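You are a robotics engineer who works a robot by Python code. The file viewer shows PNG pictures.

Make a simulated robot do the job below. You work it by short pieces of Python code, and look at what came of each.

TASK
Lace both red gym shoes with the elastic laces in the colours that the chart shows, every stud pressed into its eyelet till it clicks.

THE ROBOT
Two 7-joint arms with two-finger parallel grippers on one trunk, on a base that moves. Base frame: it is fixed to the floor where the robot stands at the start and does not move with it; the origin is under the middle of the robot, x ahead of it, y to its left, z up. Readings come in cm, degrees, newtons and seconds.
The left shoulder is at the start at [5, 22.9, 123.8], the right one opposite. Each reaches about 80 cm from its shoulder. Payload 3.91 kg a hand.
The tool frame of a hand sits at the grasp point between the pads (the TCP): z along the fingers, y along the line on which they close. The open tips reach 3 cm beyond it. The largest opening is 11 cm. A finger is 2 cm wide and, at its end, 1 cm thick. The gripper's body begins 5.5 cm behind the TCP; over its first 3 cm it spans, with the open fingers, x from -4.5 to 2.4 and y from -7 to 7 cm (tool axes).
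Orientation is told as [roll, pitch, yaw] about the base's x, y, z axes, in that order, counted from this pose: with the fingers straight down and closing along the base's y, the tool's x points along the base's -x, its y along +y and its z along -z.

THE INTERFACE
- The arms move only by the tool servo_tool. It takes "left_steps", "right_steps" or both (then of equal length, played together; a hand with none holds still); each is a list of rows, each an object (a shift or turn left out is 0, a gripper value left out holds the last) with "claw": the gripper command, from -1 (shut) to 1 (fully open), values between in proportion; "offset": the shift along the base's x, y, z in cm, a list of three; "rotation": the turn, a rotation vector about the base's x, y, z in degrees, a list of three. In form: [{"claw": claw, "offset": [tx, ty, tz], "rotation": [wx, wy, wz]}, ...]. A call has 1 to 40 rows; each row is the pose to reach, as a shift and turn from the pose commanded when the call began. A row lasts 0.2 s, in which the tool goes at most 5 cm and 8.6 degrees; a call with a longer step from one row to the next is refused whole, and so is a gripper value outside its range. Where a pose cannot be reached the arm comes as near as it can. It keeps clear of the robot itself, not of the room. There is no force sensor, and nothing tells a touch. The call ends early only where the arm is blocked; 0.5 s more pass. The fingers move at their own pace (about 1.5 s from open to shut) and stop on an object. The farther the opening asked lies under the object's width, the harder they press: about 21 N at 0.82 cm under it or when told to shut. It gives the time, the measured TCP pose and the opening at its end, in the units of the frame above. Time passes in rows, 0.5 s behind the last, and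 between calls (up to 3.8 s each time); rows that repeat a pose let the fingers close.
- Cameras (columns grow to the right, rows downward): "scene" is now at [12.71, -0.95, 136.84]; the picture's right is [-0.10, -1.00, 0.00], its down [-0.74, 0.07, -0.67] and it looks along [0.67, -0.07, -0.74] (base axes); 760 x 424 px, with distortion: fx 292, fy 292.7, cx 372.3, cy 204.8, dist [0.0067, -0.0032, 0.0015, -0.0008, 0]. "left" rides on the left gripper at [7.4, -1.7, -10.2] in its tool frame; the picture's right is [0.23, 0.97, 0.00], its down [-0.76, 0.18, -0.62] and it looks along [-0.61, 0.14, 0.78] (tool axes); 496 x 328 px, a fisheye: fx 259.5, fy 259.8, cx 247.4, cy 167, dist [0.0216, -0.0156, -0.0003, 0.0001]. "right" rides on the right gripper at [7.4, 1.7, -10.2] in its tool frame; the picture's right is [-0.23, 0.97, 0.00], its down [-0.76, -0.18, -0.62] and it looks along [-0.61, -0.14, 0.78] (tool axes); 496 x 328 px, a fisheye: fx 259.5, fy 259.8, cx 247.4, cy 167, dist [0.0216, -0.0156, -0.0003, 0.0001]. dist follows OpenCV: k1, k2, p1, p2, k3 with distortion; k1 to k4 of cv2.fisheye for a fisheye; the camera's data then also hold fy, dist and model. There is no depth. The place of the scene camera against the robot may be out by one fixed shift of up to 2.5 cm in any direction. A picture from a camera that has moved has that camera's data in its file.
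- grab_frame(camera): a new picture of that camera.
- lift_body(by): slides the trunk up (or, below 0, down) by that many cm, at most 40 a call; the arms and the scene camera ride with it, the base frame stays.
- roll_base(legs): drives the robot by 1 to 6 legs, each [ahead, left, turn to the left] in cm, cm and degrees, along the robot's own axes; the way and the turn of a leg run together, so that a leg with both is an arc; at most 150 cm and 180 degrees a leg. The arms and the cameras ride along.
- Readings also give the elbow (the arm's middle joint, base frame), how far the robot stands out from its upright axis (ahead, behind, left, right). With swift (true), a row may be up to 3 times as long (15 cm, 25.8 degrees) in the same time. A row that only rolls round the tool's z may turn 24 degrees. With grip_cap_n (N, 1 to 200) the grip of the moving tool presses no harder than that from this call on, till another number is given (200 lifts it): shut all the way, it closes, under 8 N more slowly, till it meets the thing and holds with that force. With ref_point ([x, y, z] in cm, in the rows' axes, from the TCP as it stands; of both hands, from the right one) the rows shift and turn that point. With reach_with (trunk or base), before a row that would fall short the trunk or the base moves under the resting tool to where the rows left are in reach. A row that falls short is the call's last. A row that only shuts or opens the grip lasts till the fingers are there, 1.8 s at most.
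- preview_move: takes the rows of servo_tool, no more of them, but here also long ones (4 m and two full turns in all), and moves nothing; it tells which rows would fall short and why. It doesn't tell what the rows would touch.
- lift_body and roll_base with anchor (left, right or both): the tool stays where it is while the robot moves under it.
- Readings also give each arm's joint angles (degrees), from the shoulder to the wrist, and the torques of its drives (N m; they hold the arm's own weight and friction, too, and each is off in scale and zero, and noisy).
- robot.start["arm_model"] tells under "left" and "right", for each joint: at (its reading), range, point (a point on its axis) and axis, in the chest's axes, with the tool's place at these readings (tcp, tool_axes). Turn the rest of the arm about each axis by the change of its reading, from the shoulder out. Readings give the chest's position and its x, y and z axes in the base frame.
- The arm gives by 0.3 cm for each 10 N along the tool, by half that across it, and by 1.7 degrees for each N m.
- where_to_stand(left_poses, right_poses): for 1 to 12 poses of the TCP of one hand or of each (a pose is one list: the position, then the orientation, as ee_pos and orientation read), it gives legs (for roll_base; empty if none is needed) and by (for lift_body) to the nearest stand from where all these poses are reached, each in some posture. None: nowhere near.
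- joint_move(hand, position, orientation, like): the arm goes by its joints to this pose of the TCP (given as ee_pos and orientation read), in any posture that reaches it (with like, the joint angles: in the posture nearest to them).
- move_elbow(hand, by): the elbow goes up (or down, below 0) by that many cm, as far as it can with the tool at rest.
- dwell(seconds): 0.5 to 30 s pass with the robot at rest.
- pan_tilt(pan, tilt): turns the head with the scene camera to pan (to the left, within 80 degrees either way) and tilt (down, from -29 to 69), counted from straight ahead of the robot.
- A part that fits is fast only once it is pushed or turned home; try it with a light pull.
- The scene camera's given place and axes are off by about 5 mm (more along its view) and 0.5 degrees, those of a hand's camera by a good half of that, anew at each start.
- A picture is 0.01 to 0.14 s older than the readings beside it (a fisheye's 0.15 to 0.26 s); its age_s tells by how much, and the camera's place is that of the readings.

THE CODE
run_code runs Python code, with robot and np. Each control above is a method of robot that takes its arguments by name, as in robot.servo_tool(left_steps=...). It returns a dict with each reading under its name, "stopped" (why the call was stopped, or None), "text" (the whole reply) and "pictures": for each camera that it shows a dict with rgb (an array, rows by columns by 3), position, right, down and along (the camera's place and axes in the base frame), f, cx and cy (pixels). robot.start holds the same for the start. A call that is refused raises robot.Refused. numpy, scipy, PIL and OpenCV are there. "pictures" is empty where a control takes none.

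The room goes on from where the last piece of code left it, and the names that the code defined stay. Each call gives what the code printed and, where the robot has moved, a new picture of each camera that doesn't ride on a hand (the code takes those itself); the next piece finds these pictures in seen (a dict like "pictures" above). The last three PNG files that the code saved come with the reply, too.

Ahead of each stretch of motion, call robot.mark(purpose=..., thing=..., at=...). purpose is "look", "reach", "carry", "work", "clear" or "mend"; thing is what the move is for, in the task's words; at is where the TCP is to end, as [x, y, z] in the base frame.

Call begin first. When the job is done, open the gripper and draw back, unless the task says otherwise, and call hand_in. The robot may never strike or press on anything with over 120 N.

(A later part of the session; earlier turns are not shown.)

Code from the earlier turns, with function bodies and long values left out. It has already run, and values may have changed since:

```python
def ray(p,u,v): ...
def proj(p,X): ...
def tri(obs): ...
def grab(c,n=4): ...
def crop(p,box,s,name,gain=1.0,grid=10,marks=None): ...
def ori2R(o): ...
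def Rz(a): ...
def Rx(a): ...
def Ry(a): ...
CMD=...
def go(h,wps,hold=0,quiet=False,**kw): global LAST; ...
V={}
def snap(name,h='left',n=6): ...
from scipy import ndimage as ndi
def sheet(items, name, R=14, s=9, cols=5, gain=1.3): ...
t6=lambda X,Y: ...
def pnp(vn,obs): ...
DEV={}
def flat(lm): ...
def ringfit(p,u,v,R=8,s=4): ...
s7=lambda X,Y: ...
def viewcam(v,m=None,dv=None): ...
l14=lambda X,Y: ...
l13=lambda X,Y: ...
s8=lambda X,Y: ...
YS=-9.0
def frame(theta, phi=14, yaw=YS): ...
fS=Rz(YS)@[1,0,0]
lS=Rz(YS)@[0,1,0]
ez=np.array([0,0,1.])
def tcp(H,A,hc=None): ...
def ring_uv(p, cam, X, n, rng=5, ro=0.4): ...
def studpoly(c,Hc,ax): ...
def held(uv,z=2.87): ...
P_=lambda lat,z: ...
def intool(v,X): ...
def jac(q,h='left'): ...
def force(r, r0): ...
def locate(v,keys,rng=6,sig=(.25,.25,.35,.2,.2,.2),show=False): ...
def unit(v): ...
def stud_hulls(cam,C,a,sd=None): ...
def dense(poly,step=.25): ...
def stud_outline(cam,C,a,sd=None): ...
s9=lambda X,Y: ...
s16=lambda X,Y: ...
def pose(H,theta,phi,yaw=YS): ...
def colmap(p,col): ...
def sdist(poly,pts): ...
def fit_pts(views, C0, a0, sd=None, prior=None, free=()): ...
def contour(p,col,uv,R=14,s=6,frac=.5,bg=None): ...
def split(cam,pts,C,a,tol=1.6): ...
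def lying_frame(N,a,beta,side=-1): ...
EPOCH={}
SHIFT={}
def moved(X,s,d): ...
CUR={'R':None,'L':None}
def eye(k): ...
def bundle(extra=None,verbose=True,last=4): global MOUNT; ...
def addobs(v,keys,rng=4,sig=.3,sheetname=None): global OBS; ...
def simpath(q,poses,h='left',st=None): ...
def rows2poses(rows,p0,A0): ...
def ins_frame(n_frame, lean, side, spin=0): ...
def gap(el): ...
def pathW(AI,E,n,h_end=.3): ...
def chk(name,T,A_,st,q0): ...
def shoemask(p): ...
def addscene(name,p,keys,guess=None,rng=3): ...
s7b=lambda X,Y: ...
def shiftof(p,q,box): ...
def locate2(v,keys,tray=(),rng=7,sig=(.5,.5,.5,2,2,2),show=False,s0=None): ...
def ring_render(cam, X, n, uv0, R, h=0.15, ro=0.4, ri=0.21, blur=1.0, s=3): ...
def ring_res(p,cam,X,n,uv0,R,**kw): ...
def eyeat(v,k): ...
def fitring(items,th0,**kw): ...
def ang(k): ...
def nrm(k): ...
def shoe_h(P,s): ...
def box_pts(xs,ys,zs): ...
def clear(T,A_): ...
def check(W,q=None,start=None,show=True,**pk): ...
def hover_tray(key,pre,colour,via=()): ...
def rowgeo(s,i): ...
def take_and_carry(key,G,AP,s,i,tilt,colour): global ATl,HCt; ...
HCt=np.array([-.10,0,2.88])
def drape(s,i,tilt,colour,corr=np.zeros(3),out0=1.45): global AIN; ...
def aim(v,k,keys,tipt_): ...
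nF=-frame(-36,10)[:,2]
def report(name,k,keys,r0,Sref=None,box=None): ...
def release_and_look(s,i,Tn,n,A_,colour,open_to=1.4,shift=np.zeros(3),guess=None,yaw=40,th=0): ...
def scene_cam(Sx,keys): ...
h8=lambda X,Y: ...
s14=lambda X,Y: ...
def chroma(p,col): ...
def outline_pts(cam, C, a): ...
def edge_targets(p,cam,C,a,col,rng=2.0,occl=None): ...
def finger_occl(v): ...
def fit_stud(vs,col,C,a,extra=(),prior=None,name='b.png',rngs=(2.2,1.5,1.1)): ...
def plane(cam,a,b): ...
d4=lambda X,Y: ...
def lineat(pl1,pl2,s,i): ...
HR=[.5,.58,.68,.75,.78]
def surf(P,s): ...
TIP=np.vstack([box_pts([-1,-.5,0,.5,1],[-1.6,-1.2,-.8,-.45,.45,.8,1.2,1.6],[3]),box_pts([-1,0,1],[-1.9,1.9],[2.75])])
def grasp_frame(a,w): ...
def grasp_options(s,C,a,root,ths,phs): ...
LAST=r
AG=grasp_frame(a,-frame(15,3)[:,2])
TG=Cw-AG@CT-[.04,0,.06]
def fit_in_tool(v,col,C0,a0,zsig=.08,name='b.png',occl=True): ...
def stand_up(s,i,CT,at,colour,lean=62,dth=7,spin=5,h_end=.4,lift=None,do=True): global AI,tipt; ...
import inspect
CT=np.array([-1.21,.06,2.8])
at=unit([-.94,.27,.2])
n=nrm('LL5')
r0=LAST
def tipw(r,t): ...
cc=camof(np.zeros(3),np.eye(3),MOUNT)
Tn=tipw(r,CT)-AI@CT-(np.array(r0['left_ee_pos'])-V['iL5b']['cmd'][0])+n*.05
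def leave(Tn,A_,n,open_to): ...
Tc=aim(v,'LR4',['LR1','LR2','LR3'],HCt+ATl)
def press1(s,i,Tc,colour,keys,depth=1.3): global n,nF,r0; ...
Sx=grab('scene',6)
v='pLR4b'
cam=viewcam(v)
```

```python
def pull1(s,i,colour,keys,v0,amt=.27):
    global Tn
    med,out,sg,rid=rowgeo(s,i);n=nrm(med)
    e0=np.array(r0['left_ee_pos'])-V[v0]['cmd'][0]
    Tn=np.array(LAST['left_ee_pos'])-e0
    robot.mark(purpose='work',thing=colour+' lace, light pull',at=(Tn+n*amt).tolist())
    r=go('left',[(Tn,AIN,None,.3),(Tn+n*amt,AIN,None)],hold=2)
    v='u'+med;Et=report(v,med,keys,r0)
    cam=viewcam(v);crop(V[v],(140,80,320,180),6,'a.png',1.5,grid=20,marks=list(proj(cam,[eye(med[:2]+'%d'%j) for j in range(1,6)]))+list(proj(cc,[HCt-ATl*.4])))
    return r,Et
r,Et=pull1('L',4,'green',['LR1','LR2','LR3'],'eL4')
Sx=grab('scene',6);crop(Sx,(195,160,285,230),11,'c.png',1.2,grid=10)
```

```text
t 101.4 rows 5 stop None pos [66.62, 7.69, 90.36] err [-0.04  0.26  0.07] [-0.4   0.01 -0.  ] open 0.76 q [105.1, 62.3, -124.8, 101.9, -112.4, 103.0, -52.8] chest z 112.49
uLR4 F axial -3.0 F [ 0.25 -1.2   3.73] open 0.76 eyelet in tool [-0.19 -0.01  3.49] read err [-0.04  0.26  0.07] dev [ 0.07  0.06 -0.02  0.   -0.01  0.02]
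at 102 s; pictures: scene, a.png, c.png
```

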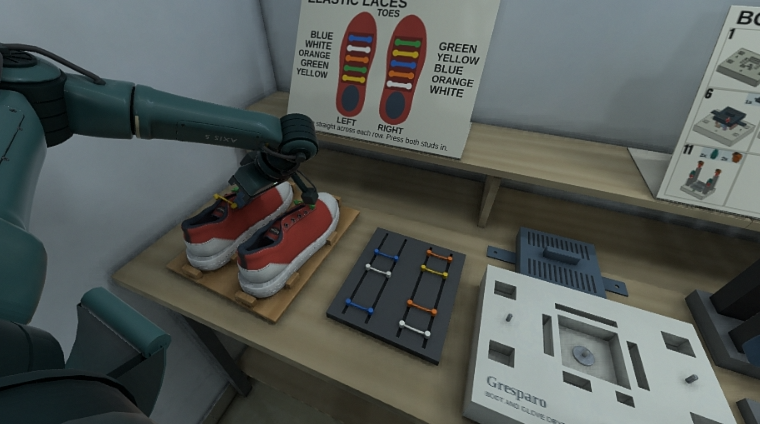

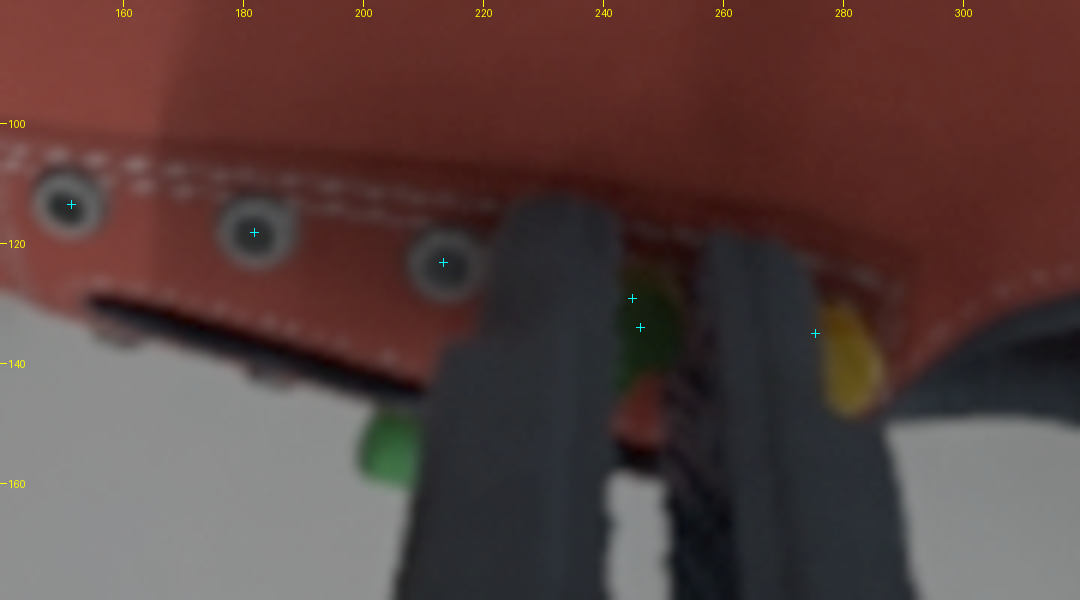

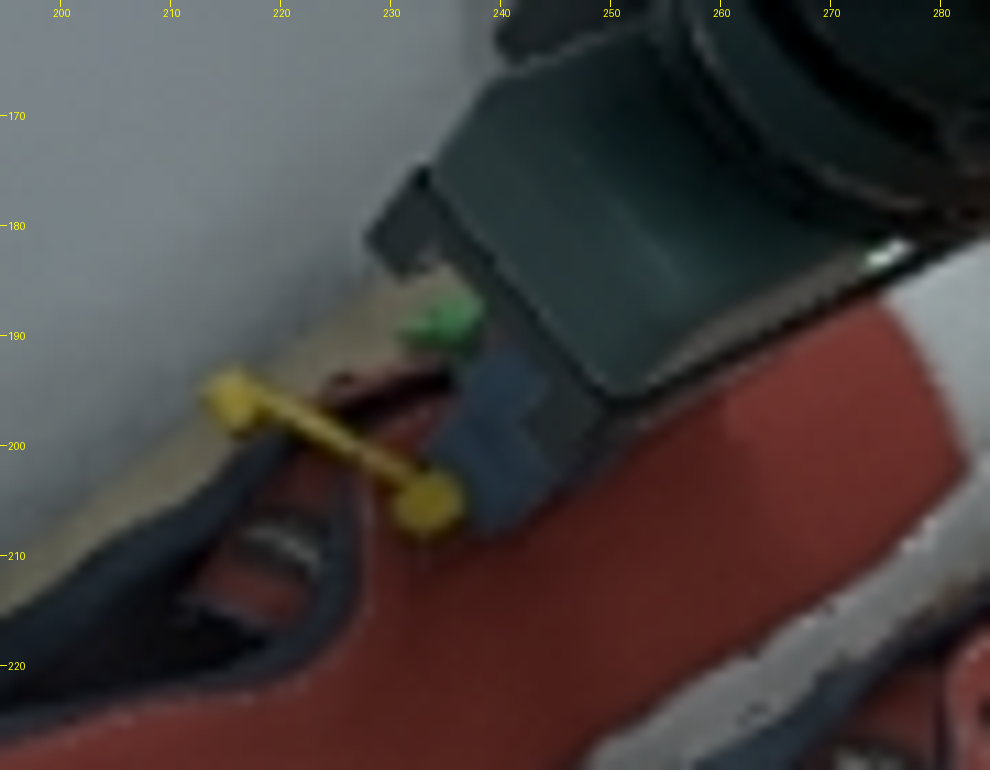

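```python
def release_and_look(s,i,Tn,n,A_,colour,open_to=1.15,shift=np.zeros(3),guess=None,yaw=60,th=0,hgt=2.6,do=True):
    med,out,sg,rid=rowgeo(s,i)
    g=rid+fS*.8+lS*sg*.8+ez*.3 if guess is None else guess
    A2=Rz(YS)@Ry(10)@Rx(-th)@Rz(yaw)@ori2R([0,0,90]);H=g+A2[:,0]*1.1-A2[:,2]*hgt
    W=[(Tn+shift-A_[:,2]*1.3,A_,open_to,.4),(tcp(H,A2),A2,2.4)]
    check(W)
    if not do: return
    robot.mark(purpose='clear',thing=colour+' lace',at=W[0][0].tolist())
    go('left',[(Tn,A_,None),(Tn,A_,open_to)],quiet=True)
    robot.mark(purpose='reach',thing=colour+' lace, loose stud',at=W[-1][0].tolist())
    r=go('left',W,hold=2);v='l'+s+str(i);snap(v)
    e=s+str(len(SHIFT)+1);SHIFT[e]=SHIFT[CUR[s]].copy() if CUR[s] else np.zeros(6);CUR[s]=e;EPOCH[v]=dict(CUR)
    cam=viewcam(v);u,w=proj(cam,g)[0].astype(int)
    crop(V[v],(max(0,u-90),max(0,w-70),u+90,w+70),6,'a.png',1.5,grid=10,marks=proj(cam,[eye(s+c_+'%d'%j) for j in range(1,6) for c_ in'LR']))
    return v
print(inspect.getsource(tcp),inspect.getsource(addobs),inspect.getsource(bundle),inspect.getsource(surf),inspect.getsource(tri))
med,out,sg,rid=rowgeo('L',4);g=rid+fS*1.8+lS*.9+ez*0
sc=dict(viewcam('S9'));print(proj(sc,g),proj(sc,eye('LR5')+nrm('LR5')*.47),g)
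release_and_look('L',4,Tn+n*.1,n,AIN,'green',shift=fS*.1,guess=g,yaw=58,th=10,do=False)
```

```text
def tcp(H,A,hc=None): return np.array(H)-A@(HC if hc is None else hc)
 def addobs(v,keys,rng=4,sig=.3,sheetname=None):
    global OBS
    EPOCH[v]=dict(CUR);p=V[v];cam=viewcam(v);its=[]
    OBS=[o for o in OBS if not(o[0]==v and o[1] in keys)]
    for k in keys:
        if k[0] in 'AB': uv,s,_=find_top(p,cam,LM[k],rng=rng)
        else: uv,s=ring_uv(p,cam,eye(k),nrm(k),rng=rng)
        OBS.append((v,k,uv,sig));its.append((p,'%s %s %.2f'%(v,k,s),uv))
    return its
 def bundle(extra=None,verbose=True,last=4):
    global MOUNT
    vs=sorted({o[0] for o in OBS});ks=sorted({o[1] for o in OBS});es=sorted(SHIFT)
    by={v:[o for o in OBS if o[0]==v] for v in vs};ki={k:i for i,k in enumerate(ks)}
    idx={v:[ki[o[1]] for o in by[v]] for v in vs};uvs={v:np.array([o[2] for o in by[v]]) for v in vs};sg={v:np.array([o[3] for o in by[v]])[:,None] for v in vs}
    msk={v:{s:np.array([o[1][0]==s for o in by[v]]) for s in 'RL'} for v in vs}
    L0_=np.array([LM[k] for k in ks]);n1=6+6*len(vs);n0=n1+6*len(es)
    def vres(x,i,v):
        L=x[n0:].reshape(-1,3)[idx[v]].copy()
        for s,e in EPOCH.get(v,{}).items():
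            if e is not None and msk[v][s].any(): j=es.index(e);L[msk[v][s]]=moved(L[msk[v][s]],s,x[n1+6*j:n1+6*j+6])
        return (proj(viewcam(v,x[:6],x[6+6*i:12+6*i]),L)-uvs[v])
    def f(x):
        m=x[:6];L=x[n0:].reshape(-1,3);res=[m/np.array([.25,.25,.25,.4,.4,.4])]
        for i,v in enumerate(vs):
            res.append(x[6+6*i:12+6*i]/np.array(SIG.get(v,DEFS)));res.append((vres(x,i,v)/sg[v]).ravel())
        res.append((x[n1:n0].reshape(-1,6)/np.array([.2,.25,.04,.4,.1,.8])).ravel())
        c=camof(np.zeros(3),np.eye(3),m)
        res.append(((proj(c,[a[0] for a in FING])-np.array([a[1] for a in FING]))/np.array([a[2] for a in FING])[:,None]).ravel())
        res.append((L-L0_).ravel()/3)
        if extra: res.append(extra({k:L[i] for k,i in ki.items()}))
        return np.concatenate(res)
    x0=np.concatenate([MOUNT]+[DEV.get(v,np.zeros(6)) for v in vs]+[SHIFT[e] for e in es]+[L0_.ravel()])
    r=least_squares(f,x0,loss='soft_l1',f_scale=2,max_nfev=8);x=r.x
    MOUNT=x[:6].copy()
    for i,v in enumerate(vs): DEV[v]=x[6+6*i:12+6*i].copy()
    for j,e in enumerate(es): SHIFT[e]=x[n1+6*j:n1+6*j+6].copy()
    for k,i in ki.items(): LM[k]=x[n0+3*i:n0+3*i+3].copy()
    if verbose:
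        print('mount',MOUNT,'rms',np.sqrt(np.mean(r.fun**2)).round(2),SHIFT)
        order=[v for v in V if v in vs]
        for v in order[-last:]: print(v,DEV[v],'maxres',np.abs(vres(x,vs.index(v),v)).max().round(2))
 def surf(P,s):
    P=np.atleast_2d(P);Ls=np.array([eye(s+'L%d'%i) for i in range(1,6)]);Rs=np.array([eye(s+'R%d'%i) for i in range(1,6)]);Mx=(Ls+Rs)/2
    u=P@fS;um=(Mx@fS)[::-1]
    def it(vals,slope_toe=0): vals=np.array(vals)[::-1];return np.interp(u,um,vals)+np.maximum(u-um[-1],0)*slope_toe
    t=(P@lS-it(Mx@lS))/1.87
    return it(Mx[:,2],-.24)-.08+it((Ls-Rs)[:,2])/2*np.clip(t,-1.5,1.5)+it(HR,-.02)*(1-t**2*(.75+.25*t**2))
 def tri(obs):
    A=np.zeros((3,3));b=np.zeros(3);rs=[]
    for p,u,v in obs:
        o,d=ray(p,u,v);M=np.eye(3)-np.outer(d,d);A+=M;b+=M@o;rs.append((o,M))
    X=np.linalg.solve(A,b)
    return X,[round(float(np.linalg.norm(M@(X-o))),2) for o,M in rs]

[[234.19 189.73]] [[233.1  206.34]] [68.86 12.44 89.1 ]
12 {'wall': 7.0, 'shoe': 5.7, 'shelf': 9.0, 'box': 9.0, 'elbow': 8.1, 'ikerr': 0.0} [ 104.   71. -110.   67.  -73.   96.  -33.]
at 102 s; pictures: none, as the robot has not moved
```

```python
v=release_and_look('L',4,Tn+n*.1,n,AIN,'green',shift=fS*.1-AIN[:,2]*.4+ez*.2,guess=g,yaw=58,th=10)
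Sx=grab('scene',8);crop(Sx,(205,170,265,215),16,'c.png',1.3,grid=5)
```

```text
13 {'wall': 7.0, 'shoe': 5.3, 'shelf': 9.0, 'box': 9.0, 'elbow': 8.1, 'ikerr': 0.0} [ 104.   71. -110.   67.  -73.   96.  -33.]
t 105.8 rows 15 stop None pos [70.75, 12.57, 94.5] err [-0.01  0.05  0.16] [-0.36 -0.02  0.13] open 2.44 q [103.5, 70.6, -109.0, 66.3, -73.4, 96.4, -33.3] chest z 112.58
at 106 s; pictures: scene, a.png, c.png
```

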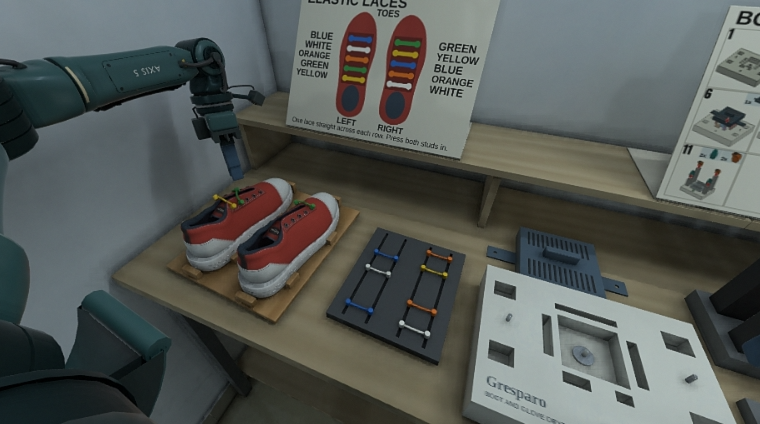

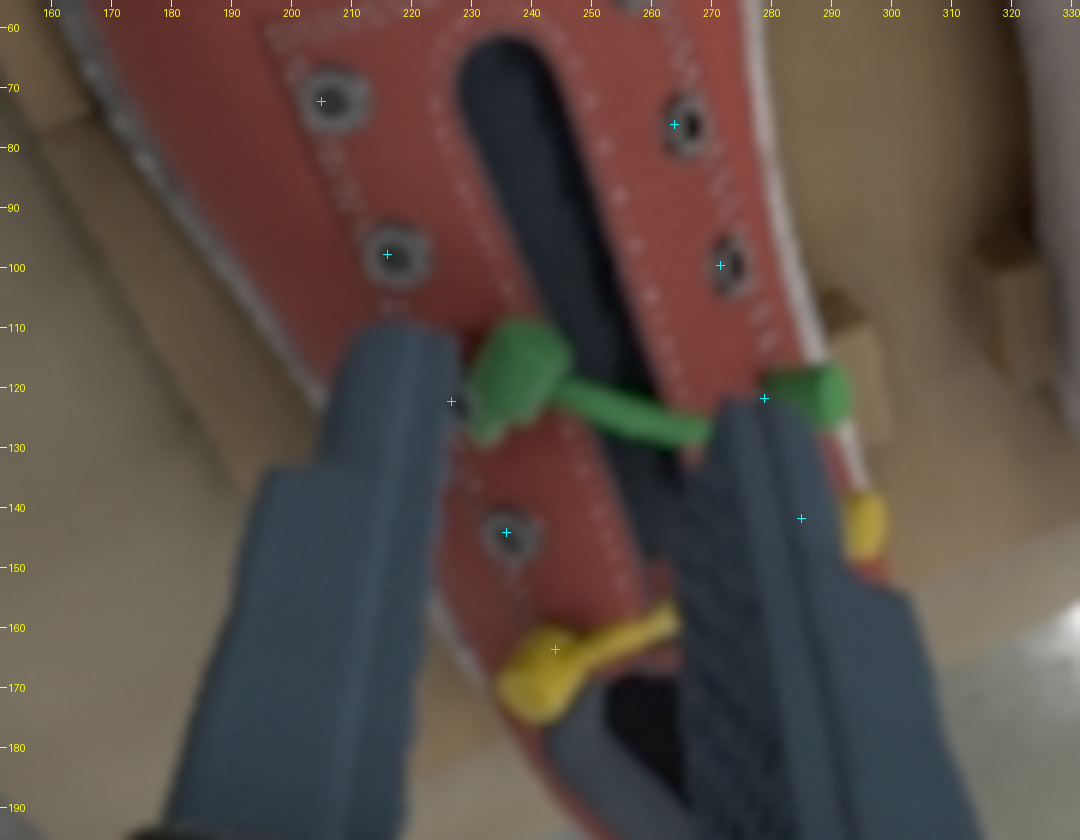

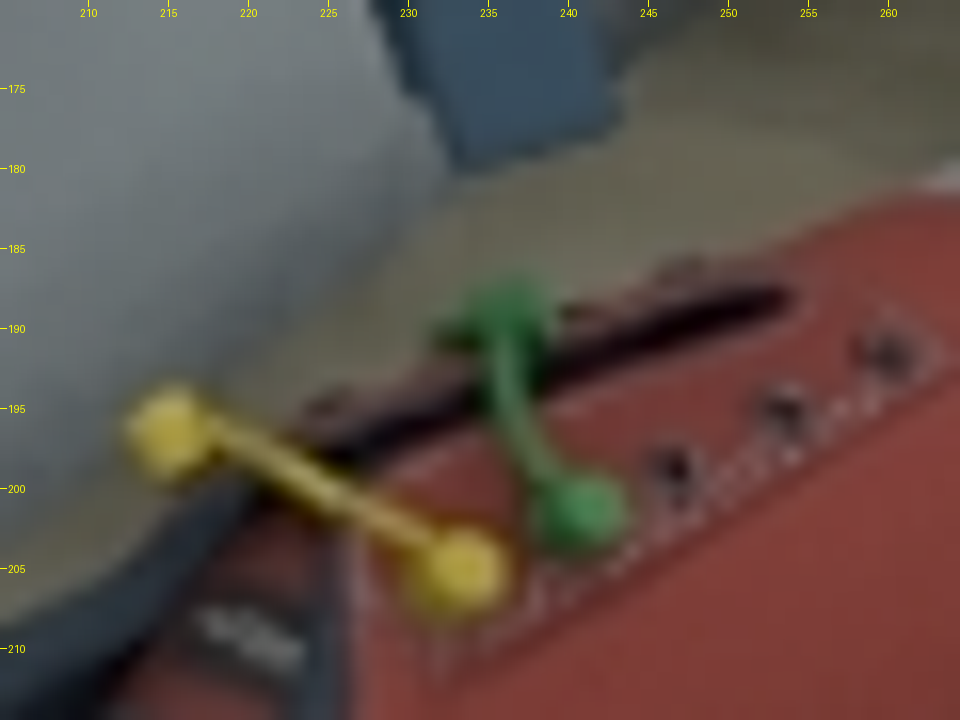

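```python
def measure(v,keys,skeys,colour,hc,hp,sc_,sp,Sx,dob=True):
    global sc
    locate2(v,keys,rng=5,sig=(.2,.2,.2,.2,.2,.3))
    addobs(v,keys,rng=2)
    if dob: bundle(flat,last=1)
    cam=viewcam(v);sc=scene_cam(Sx,skeys)
    C,e1=tri([(cam,*hc),(sc,*sc_)]);P,e2=tri([(cam,*hp),(sc,*sp)]);a=unit(P-C)
    print('tri',C,e1,'pin',P,e2,'len',np.linalg.norm(P-C).round(2),a,'over surf',(C[2]-surf(C,keys[0][0])).round(2))
    C0,a0=C.copy(),a.copy()
    C,a=fit_stud([v],colour,C,a,extra=[(Sx,sc)],prior=lambda C,a:np.r_[(proj(sc,C)[0]-sc_)/.4*3,(proj(sc,C+a*.95)[0]-sp)/.6*3])
    return C,a
C,a=measure(v,['LL1','LL2','LL4','LR1','LR2','LR3'],['LR1','LR2','LR3'],'green',(238.3,116.8),(232.3,127.5),(236.2,189.2),(232.2,190.3),Sx)
```

```text
mount [ 0.12 -0.04 -0.09 -0.2   0.28 -0.59] rms 0.37 {'R1': array([ 0.1 , -0.15,  0.  ,  0.03,  0.  , -0.48]), 'R2': array([ 0.07, -0.04,  0.  , -0.  ,  0.01, -0.21]), 'R3': array([-0.04, -0.02, -0.01, -0.01, -0.  , -0.3 ]), 'L4': array([ 0.05,  0.05, -0.01,  0.09, -0.  ,  0.79]), 'L5': array([-0.04, -0.03, -0.  ,  0.07,  0.  ,  0.12])}
lL4 [ 0.01  0.    0.   -0.01 -0.01 -0.  ] maxres 0.11
scene shift [0.2 1.2] [0.29 0.24]
tri [69.57 12.42 89.02] [0.11, 0.11] pin [69.04 13.12 88.97] [0.04, 0.04] len 0.88 [-0.6   0.8  -0.05] over surf [0.89]
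stud [69.61 12.41 88.98] [-0.63  0.77 -0.09] rms 1.69
at 106 s; pictures: b.png
```

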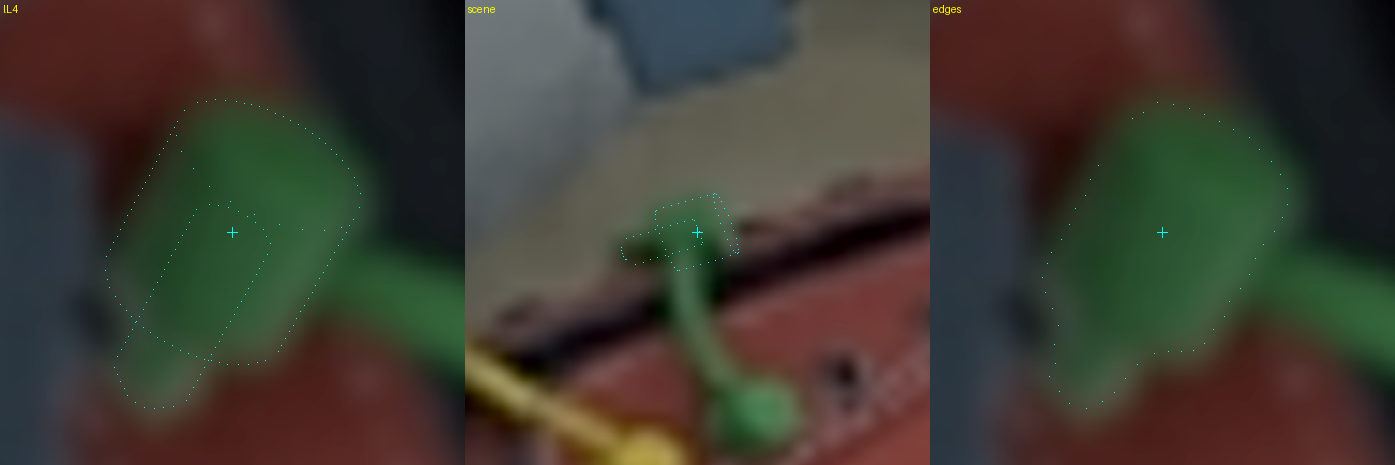

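```python
print(HR)
def slot_edges(v,s,us):
    # walk across the slot in the picture, find both edges
    cam=viewcam(v);a_=V[v]['rgb'].astype(float);red=a_[...,0]-a_[...,1];out=[]
    for u in us:
        i=int(np.floor(u));t=u-i
        M=lambda j:(eye(s+'L%d'%j)+eye(s+'R%d'%j))/2
        P=M(i)*(1-t)+M(i+1)*t+ez*.8
        ts=np.linspace(-1.3,1.3,131);uv=proj(cam,P+np.outer(ts,lS));val=ndi.map_coordinates(red,uv.T[::-1],order=1)
        j=val[25:-25].argmin()+25;th=(np.percentile(val,85)+val[j])/2
        l=j+np.argmax(val[j:]>th);r_=j-np.argmax(val[:j+1][::-1]>th)
        out.append((uv[l],uv[r_]))
    return np.array(out)
addobs('dL4',['LR1','LR2','LR3'],rng=2)
e1=slot_edges('lL4','L',[1.6,1.8,2.0,2.2,3.8,4.0]);e2=slot_edges('dL4','L',[1.6,2.0,2.5,3,3.5,4,4.4])
crop(V['lL4'],(180,50,320,180),6,'a.png',1.4,marks=e1.reshape(-1,2));crop(V['dL4'],(140,20,300,100),6,'b.png',1.4,marks=e2.reshape(-1,2))
def plane(v,uvs):
    cam=viewcam(v);ds=np.array([ray(cam,*p)[1] for p in uvs]);nn=np.linalg.svd(ds)[2][-1];return cam['position'],nn
for j,nm in enumerate(['outer','medial']):
    o,nn=plane('dL4',e2[:,j]);cam=viewcam('lL4')
    for p in e1[:,j]:
        o1,d1=ray(cam,*p);X=o1+d1*((o-o1)@nn/(d1@nn));print(nm,X,'surf',surf(X,'L').round(2),'lat',round(float((X-rid)@lS),2))
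```

```text
[0.5, 0.58, 0.68, 0.75, 0.78]
outer [71.3  11.73 87.77] surf [87.64] lat 0.58
outer [70.95 11.77 87.9 ] surf [87.75] lat 0.56
outer [70.58 11.82 88.01] surf [87.85] lat 0.56
outer [70.22 11.88 88.13] surf [87.96] lat 0.56
outer [67.43 12.21 89.11] surf [88.82] lat 0.45
outer [67.08 12.27 89.22] surf [88.93] lat 0.45
medial [71.1  10.49 87.76] surf [87.54] lat -0.67
medial [70.73 10.57 87.85] surf [87.64] lat -0.65
medial [70.37 10.63 87.97] surf [87.74] lat -0.65
medial [69.99 10.71 88.06] surf [87.85] lat -0.63
medial [67.27 10.92 89.16] surf [88.51] lat -0.85
medial [66.93 10.98 89.27] surf [88.6] lat -0.85
at 106 s; pictures: a.png, b.png
```

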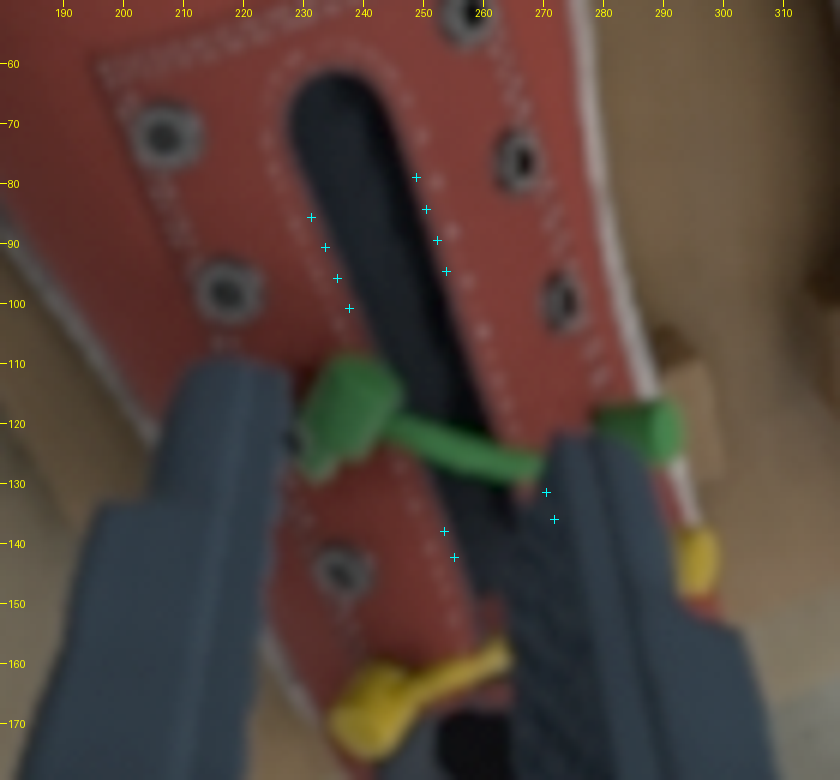

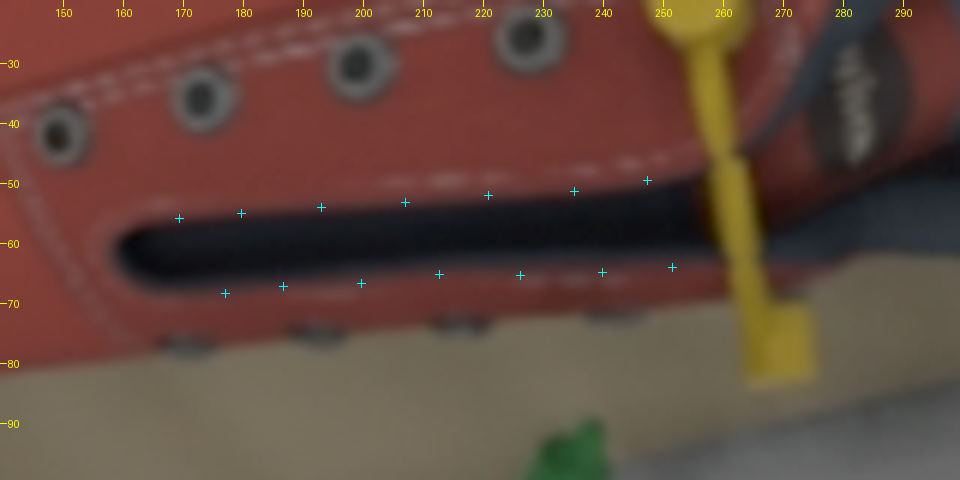

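```python
HR=[.6,.74,.9,1.03,1.08]
cam=viewcam(v)
Q,e=tri([(cam,252,123),(sc,236.1,192.5)]);print(Q,e,unit(Q-C));root=unit(Q-C)
C=C+cam['right']*.03
grasp_options('L',C,a,root,[0,10,20],[-5,5,15])
```

```text
[68.59 11.8  89.  ] [0.05, 0.05] [-0.86 -0.51  0.02]
th 0 ph -5 gamma 88 zc 2.75 root roll 5 yaw 129 wall 10.4 shelf 13.4
th 0 ph 5 gamma 81 zc 2.60 root roll -1 yaw 129 wall 10.5 shelf 11.0
th 0 ph 15 gamma 74 zc 2.55 root roll -8 yaw 126 wall 10.7 shelf 8.7
th 10 ph -5 gamma 95 zc 2.55 root roll -2 yaw 129 wall 7.9 shelf 13.3
th 10 ph 5 gamma 88 zc 2.55 root roll -9 yaw 129 wall 8.1 shelf 10.8
th 10 ph 15 gamma 81 zc 2.55 root roll -16 yaw 126 wall 8.4 shelf 8.5
th 20 ph -5 gamma 102 zc 2.55 root roll -10 yaw 132 wall 5.0 shelf 13.1
th 20 ph 5 gamma 95 zc 2.55 root roll -16 yaw 131 wall 5.2 shelf 10.7
th 20 ph 15 gamma 88 zc 2.55 root roll -23 yaw 128 wall 5.3 shelf 8.4
at 106 s; pictures: none, as the robot has not moved
```

```python
def approach(s,i,C,a,th,ph,colour,zc=2.62,up=.55,xo=.35,op=2.0,pre=()):
    global AG,TG,CT,at
    AG=grasp_frame(a,-frame(th,ph)[:,2]);CT=np.array([-1.13,0,zc]);at=AG.T@a;TG=C-AG@CT
    T1=TG+AG[:,0]*xo-AG[:,2]*up
    W=list(pre)+[(T1-AG[:,2]*.8,AG,op,.6),(T1,AG,op,.25)]
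    P=(TIP+np.outer(np.sign(TIP[:,1]),[0,op/2-.45,0]))@AG.T+TG;print('tip gap at grasp (open)',(P[:,2]-surf(P,s)).min().round(2),'at',at)
    check(W);robot.mark(purpose='reach',thing=colour+' lace, loose stud',at=TG.tolist())
    go('left',W,hold=2);v='g'+s+str(i);snap(v);EPOCH[v]=dict(CUR);return v
v2=approach('L',4,C,a,0,14,'green')
Sx2=grab('scene',8);crop(Sx2,(205,170,265,215),16,'c.png',1.3,grid=5)
cam=viewcam(v2);crop(V[v2],(170,70,320,190),7,'a.png',1.5,grid=10,marks=proj(cam,[eye('L'+c_+'%d'%j) for j in range(1,6) for c_ in'LR']+[C,C+a]))
```

```text
tip gap at grasp (open) 0.18 at [-0.96  0.    0.27]
5 {'wall': 8.0, 'shoe': 8.7, 'shelf': 8.3, 'box': 9.0, 'elbow': 8.4, 'ikerr': 0.0} [ 101.   66. -112.   70.  -81.   95.  -39.]
t 107.9 rows 7 stop None pos [71.37, 11.02, 91.79] err [ 0.15 -0.07 -0.01] [-0.35  0.02  0.21] open 2.05 q [100.9, 65.9, -111.0, 68.7, -80.4, 95.3, -39.4] chest z 112.58
at 108 s; pictures: scene, c.png, a.png
```

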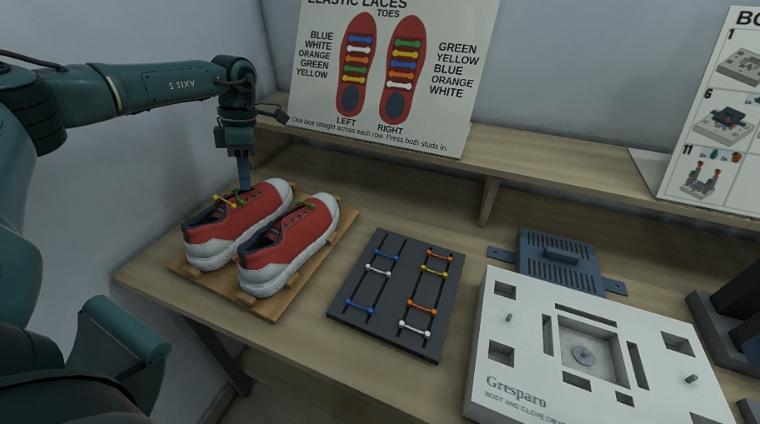

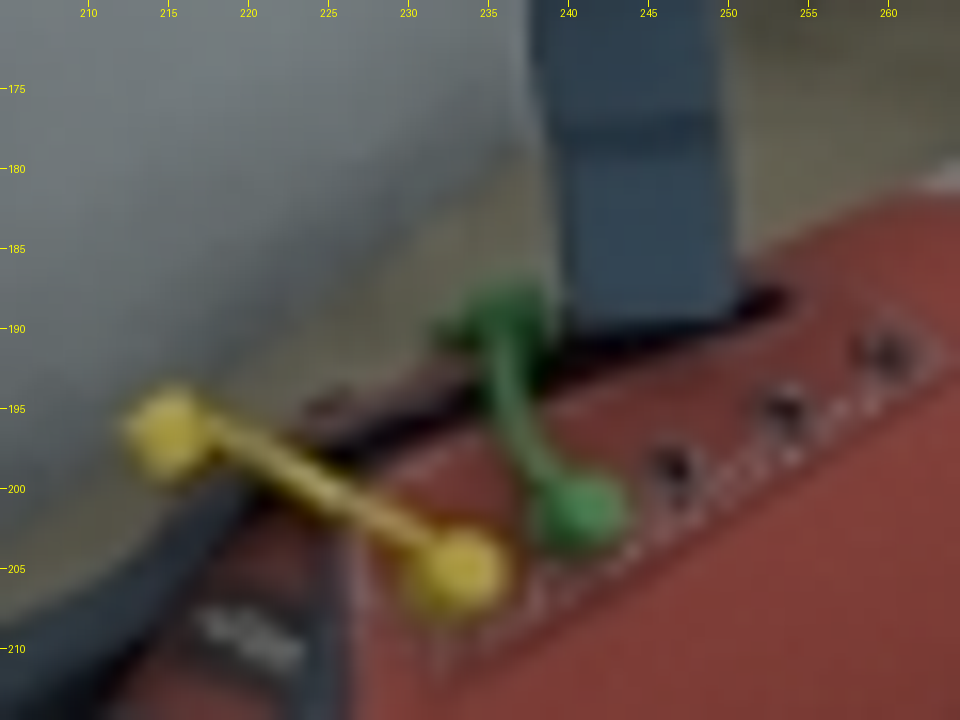

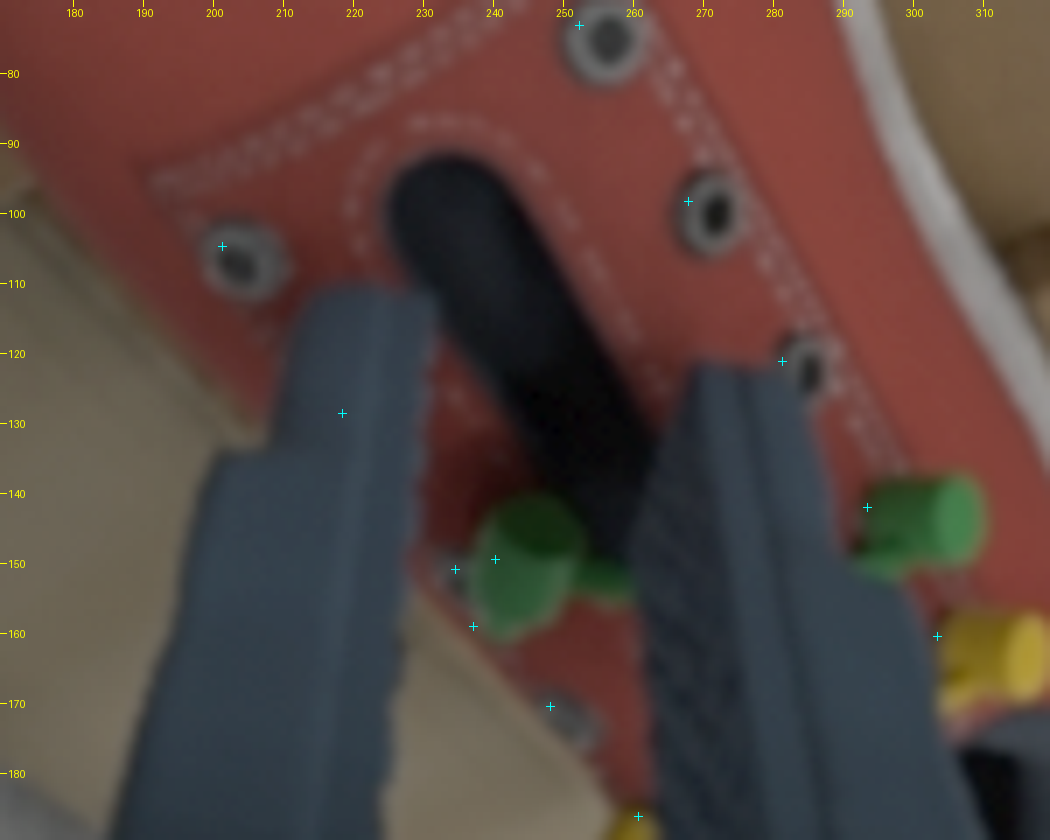

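```python
def refit(v,v2,keys,colour,C,a,sc_,sp,Sx):
    locate2(v2,keys,rng=5,sig=(.2,.2,.2,.2,.2,.3));addobs(v2,keys,rng=2);bundle(flat,last=2)
    C,a=fit_stud([v,v2],colour,C,a,extra=[(Sx,sc)],prior=lambda C,a:np.r_[(proj(sc,C)[0]-sc_)/.4*3,(proj(sc,C+a*.95)[0]-sp)/.6*3])
    print('in tool',intool(v2,C),V[v2]['cmd'][1].T@a);return C,a
C,a=refit(v,v2,['LL1','LR1','LR2'],'green',C,a,(236.2,189.2),(232.2,190.3),Sx2)
# finger corners in the scene picture as a cross-check
d=DEV[v2];T_,A_=V[v2]['cmd'];o=LAST['left_opening']/2
cs=np.array([[x,y,3.] for x in(-1,1) for y in (o,o+1,-o,-o-1)])@A_.T+T_+d[:3]
crop(Sx2,(225,175,260,205),28,'c.png',1.3,grid=5,marks=proj(sc,list(cs)+[C]))
```

```text
mount [ 0.13 -0.04 -0.1  -0.2   0.27 -0.59] rms 0.38 {'R1': array([ 0.09, -0.15,  0.  ,  0.03,  0.  , -0.48]), 'R2': array([ 0.07, -0.04,  0.  , -0.  ,  0.01, -0.21]), 'R3': array([-0.05, -0.02, -0.01, -0.01, -0.  , -0.3 ]), 'L4': array([ 0.06,  0.06, -0.01,  0.08, -0.  ,  0.79]), 'L5': array([-0.14,  0.01,  0.  ,  0.04,  0.01,  0.05])}
lL4 [-0.09  0.03  0.02 -0.01  0.01 -0.03] maxres 0.19
gL4 [ 0.13  0.09 -0.    0.01 -0.02  0.01] maxres 0.1
stud [69.35 12.44 88.81] [-0.6   0.8  -0.07] rms 1.97
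in tool [-1.64  0.28  3.43] [-0.97 -0.03  0.24]
at 108 s; pictures: b.png, c.png
```

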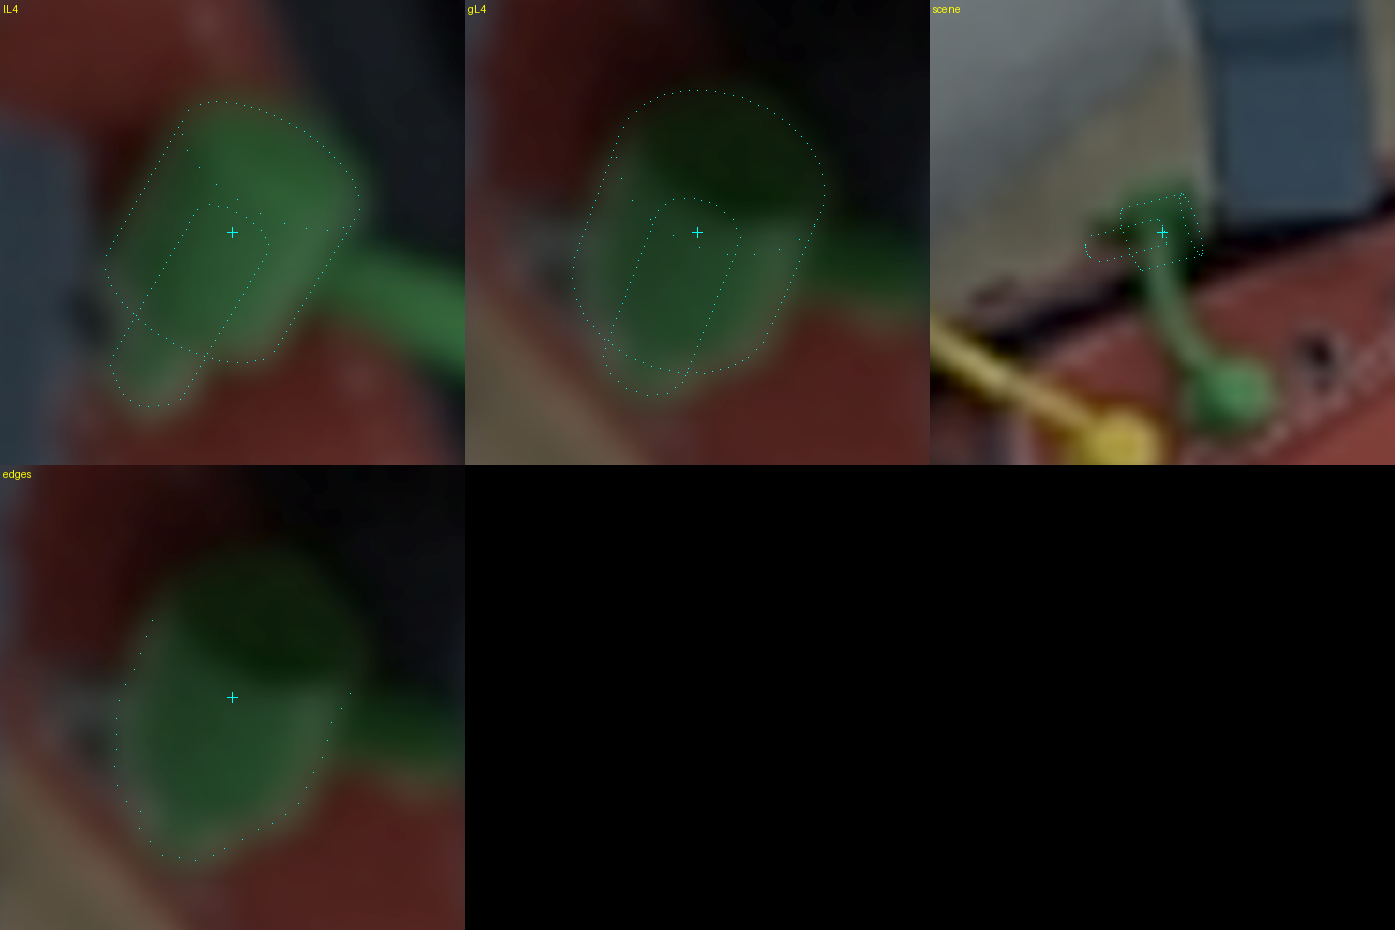

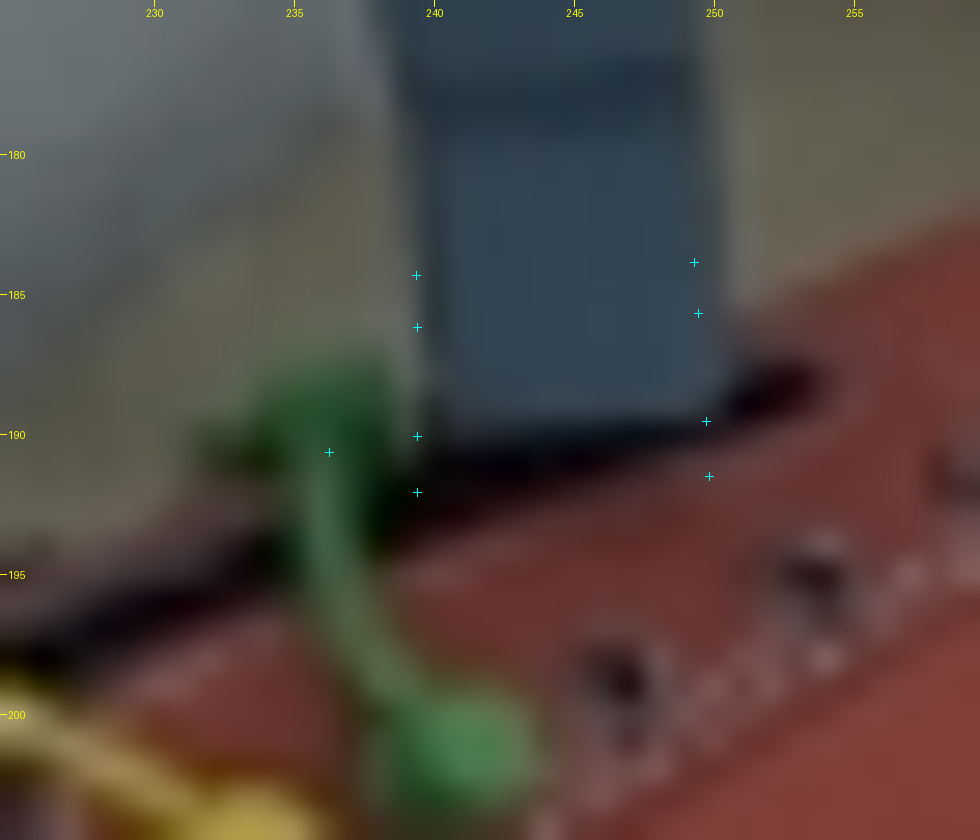

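```python
def close_on(s,i,v2,Ct,colour,zc=2.7,op=1.6):
    global CT,TG
    CT=np.array([-1.13,0,zc]);T0,A_=CMD['left'][:2];dt=np.array(Ct)-CT;TG=T0+A_@dt
    P=(TIP+np.outer(np.sign(TIP[:,1]),[0,op/2-.45,0]))@A_.T+TG+DEV[v2][:3];print('tip gap',(P[:,2]-surf(P,s)).min().round(2))
    robot.mark(purpose='reach',thing=colour+' lace, loose stud',at=TG.tolist())
    r0=LAST
    go('left',[(T0+A_@(dt*[.3,1,.9]),A_,op+.1),(TG,A_,op),(TG,A_,op),(TG,A_,0)],hold=2)
    print('force',force(LAST,r0))
    v='c'+s+str(i);snap(v);EPOCH[v]=dict(CUR);return v
v3=close_on('L',4,v2,[-1.66,.28,3.42],'green')
Sx3=grab('scene',8);crop(Sx3,(225,175,260,205),28,'c.png',1.3,grid=5)
at=AG.T@a
sheet([(V[v3],'plan',proj(cc,CT)[0],stud_outline(cc,CT,at)),(V[v3],'raw',proj(cc,CT)[0],[])],'a.png',R=20,s=14,cols=2,gain=1.9)
```

```text
tip gap 0.01
t 109.5 rows 6 stop None pos [70.56, 11.44, 91.32] err [0.04 0.07 0.08] [-0.29 -0.06  0.19] open 0.72 q [101.0, 67.5, -112.4, 70.7, -80.4, 93.7, -39.2] chest z 112.91
force [ 0.31 -0.01  0.86]
at 110 s; pictures: scene, c.png, a.png
```

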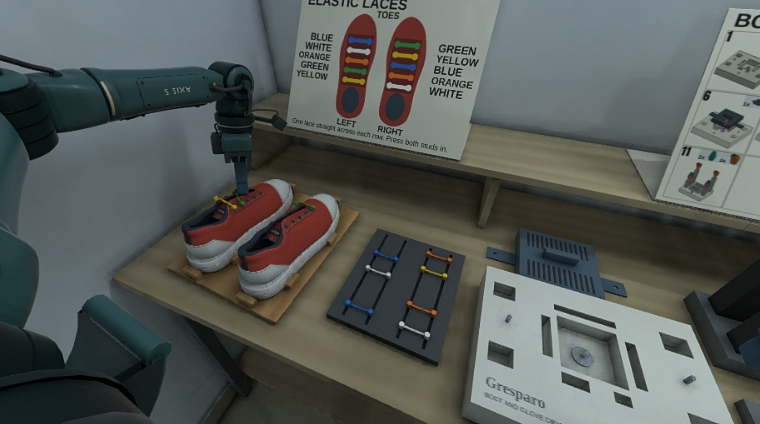

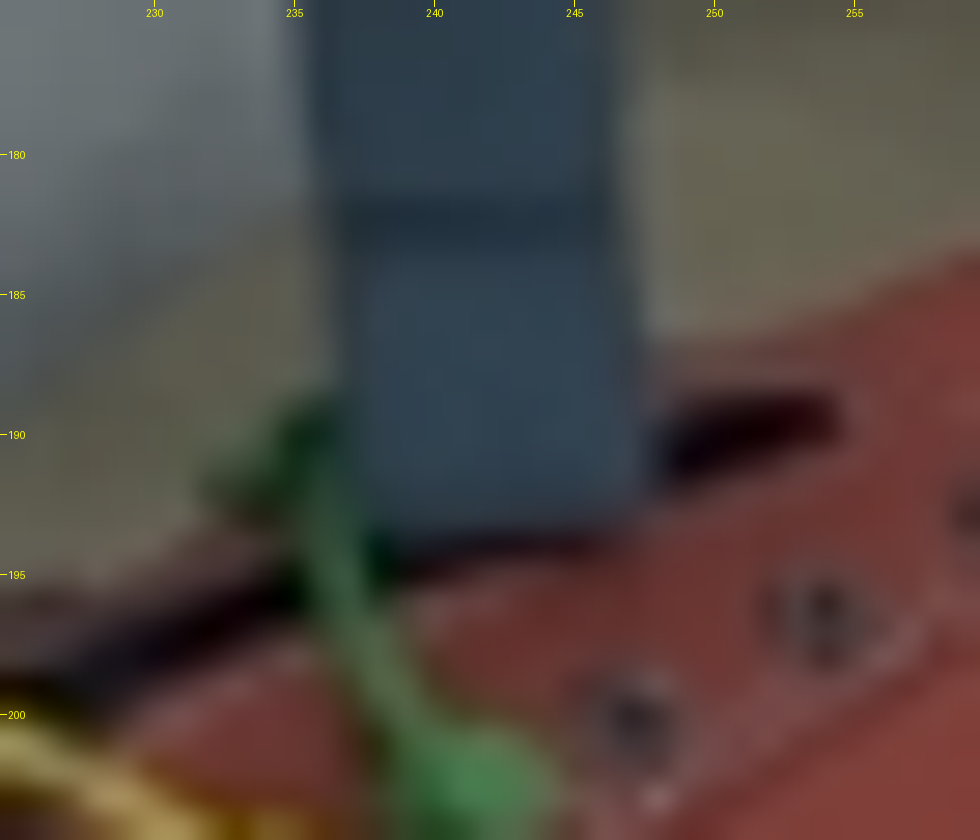

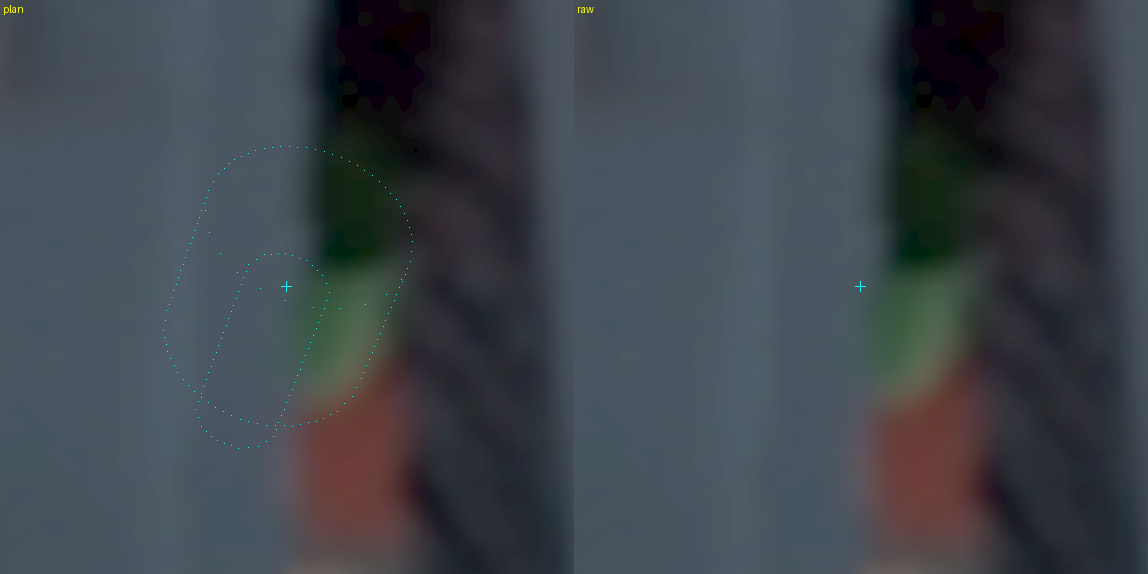

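```python
CT=np.array([-1.09,.02,2.82]);at=unit([-.99,-.02,.11])
sheet([(V[v3],'new',proj(cc,CT)[0],stud_outline(cc,CT,at)),(V[v3],'raw',proj(cc,CT)[0],[])],'a.png',R=20,s=14,cols=2,gain=1.9)
def ins_options(s,i,CT,at,leans,dths,spins):
    med,out,sg,rid=rowgeo(s,i);th,ph=ang(out);E=eye(out);n=nrm(out)
    for lean in leans:
        for dth in dths:
            for spin in spins:
                A_=ins_frame(frame(th-sg*dth,ph),lean,-1,sg*spin);T=E+n*.4-A_@CT;cl=clear(T,A_);P=TIP@A_.T+T
                print('lean',lean,'dth',dth,'spin',spin,'off %.0f wall %.1f shoe %.1f tip %.2f'%(np.degrees(np.arccos(-(A_@at)@n)),cl['wall'],cl['shoe'],(P[:,2]-surf(P,s)).min()))
ins_options('L',4,CT,at,[62,66,70],[0,4],[8,14])
```

```text
lean 62 dth 0 spin 8 off 22 wall 2.1 shoe 1.6 tip 0.62
lean 62 dth 0 spin 14 off 22 wall 2.9 shoe 1.5 tip 0.62
lean 62 dth 4 spin 8 off 22 wall 3.0 shoe 1.7 tip 0.55
lean 62 dth 4 spin 14 off 21 wall 3.8 shoe 1.6 tip 0.56
lean 66 dth 0 spin 8 off 18 wall 2.7 shoe 0.7 tip 0.64
lean 66 dth 0 spin 14 off 18 wall 3.6 shoe 0.8 tip 0.64
lean 66 dth 4 spin 8 off 18 wall 3.5 shoe 0.9 tip 0.57
lean 66 dth 4 spin 14 off 17 wall 4.4 shoe 0.8 tip 0.58
lean 70 dth 0 spin 8 off 14 wall 3.3 shoe -0.1 tip 0.65
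lean 70 dth 0 spin 14 off 14 wall 4.2 shoe 0.1 tip 0.66
lean 70 dth 4 spin 8 off 14 wall 4.0 shoe 0.0 tip 0.59
lean 70 dth 4 spin 14 off 14 wall 5.1 shoe 0.1 tip 0.60
at 110 s; pictures: a.png
```

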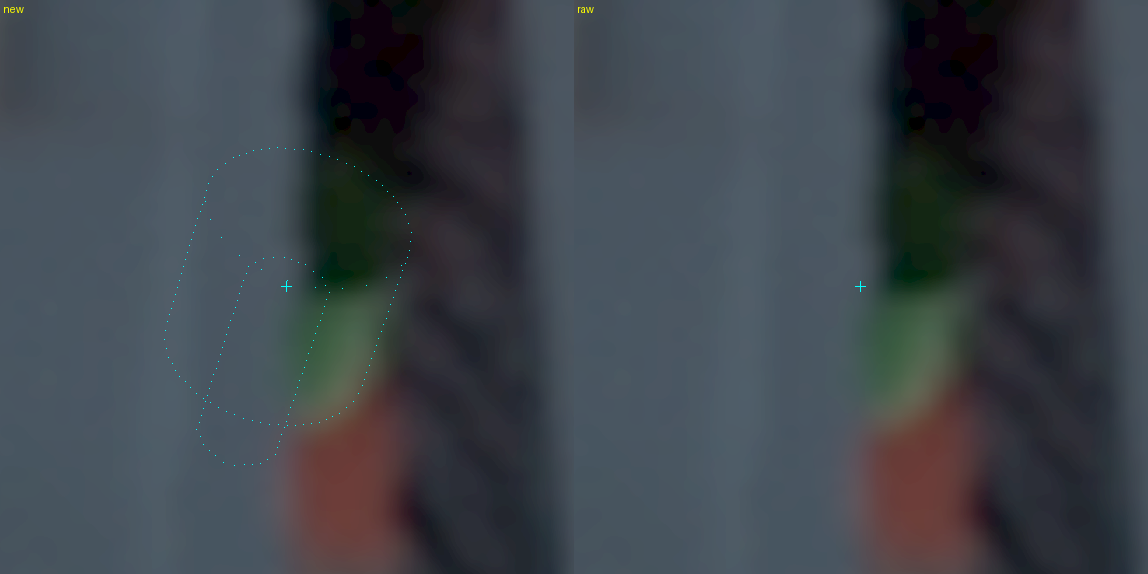

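```python
stand_up('L',4,CT,at,'green',lean=65,dth=2,spin=10,h_end=.3,do=False)
```

```text
off axis 19 head to head [4.1, 4.4, 4.7, 4.9, 5.0, 5.1] tip gap 0.32
15 {'wall': 2.7, 'shoe': 2.2, 'shelf': 9.1, 'box': 9.0, 'elbow': 4.6, 'ikerr': 0.0} [ 100.  114. -114.  107.  -76.   27.   17.]
at 110 s; pictures: none, as the robot has not moved
```

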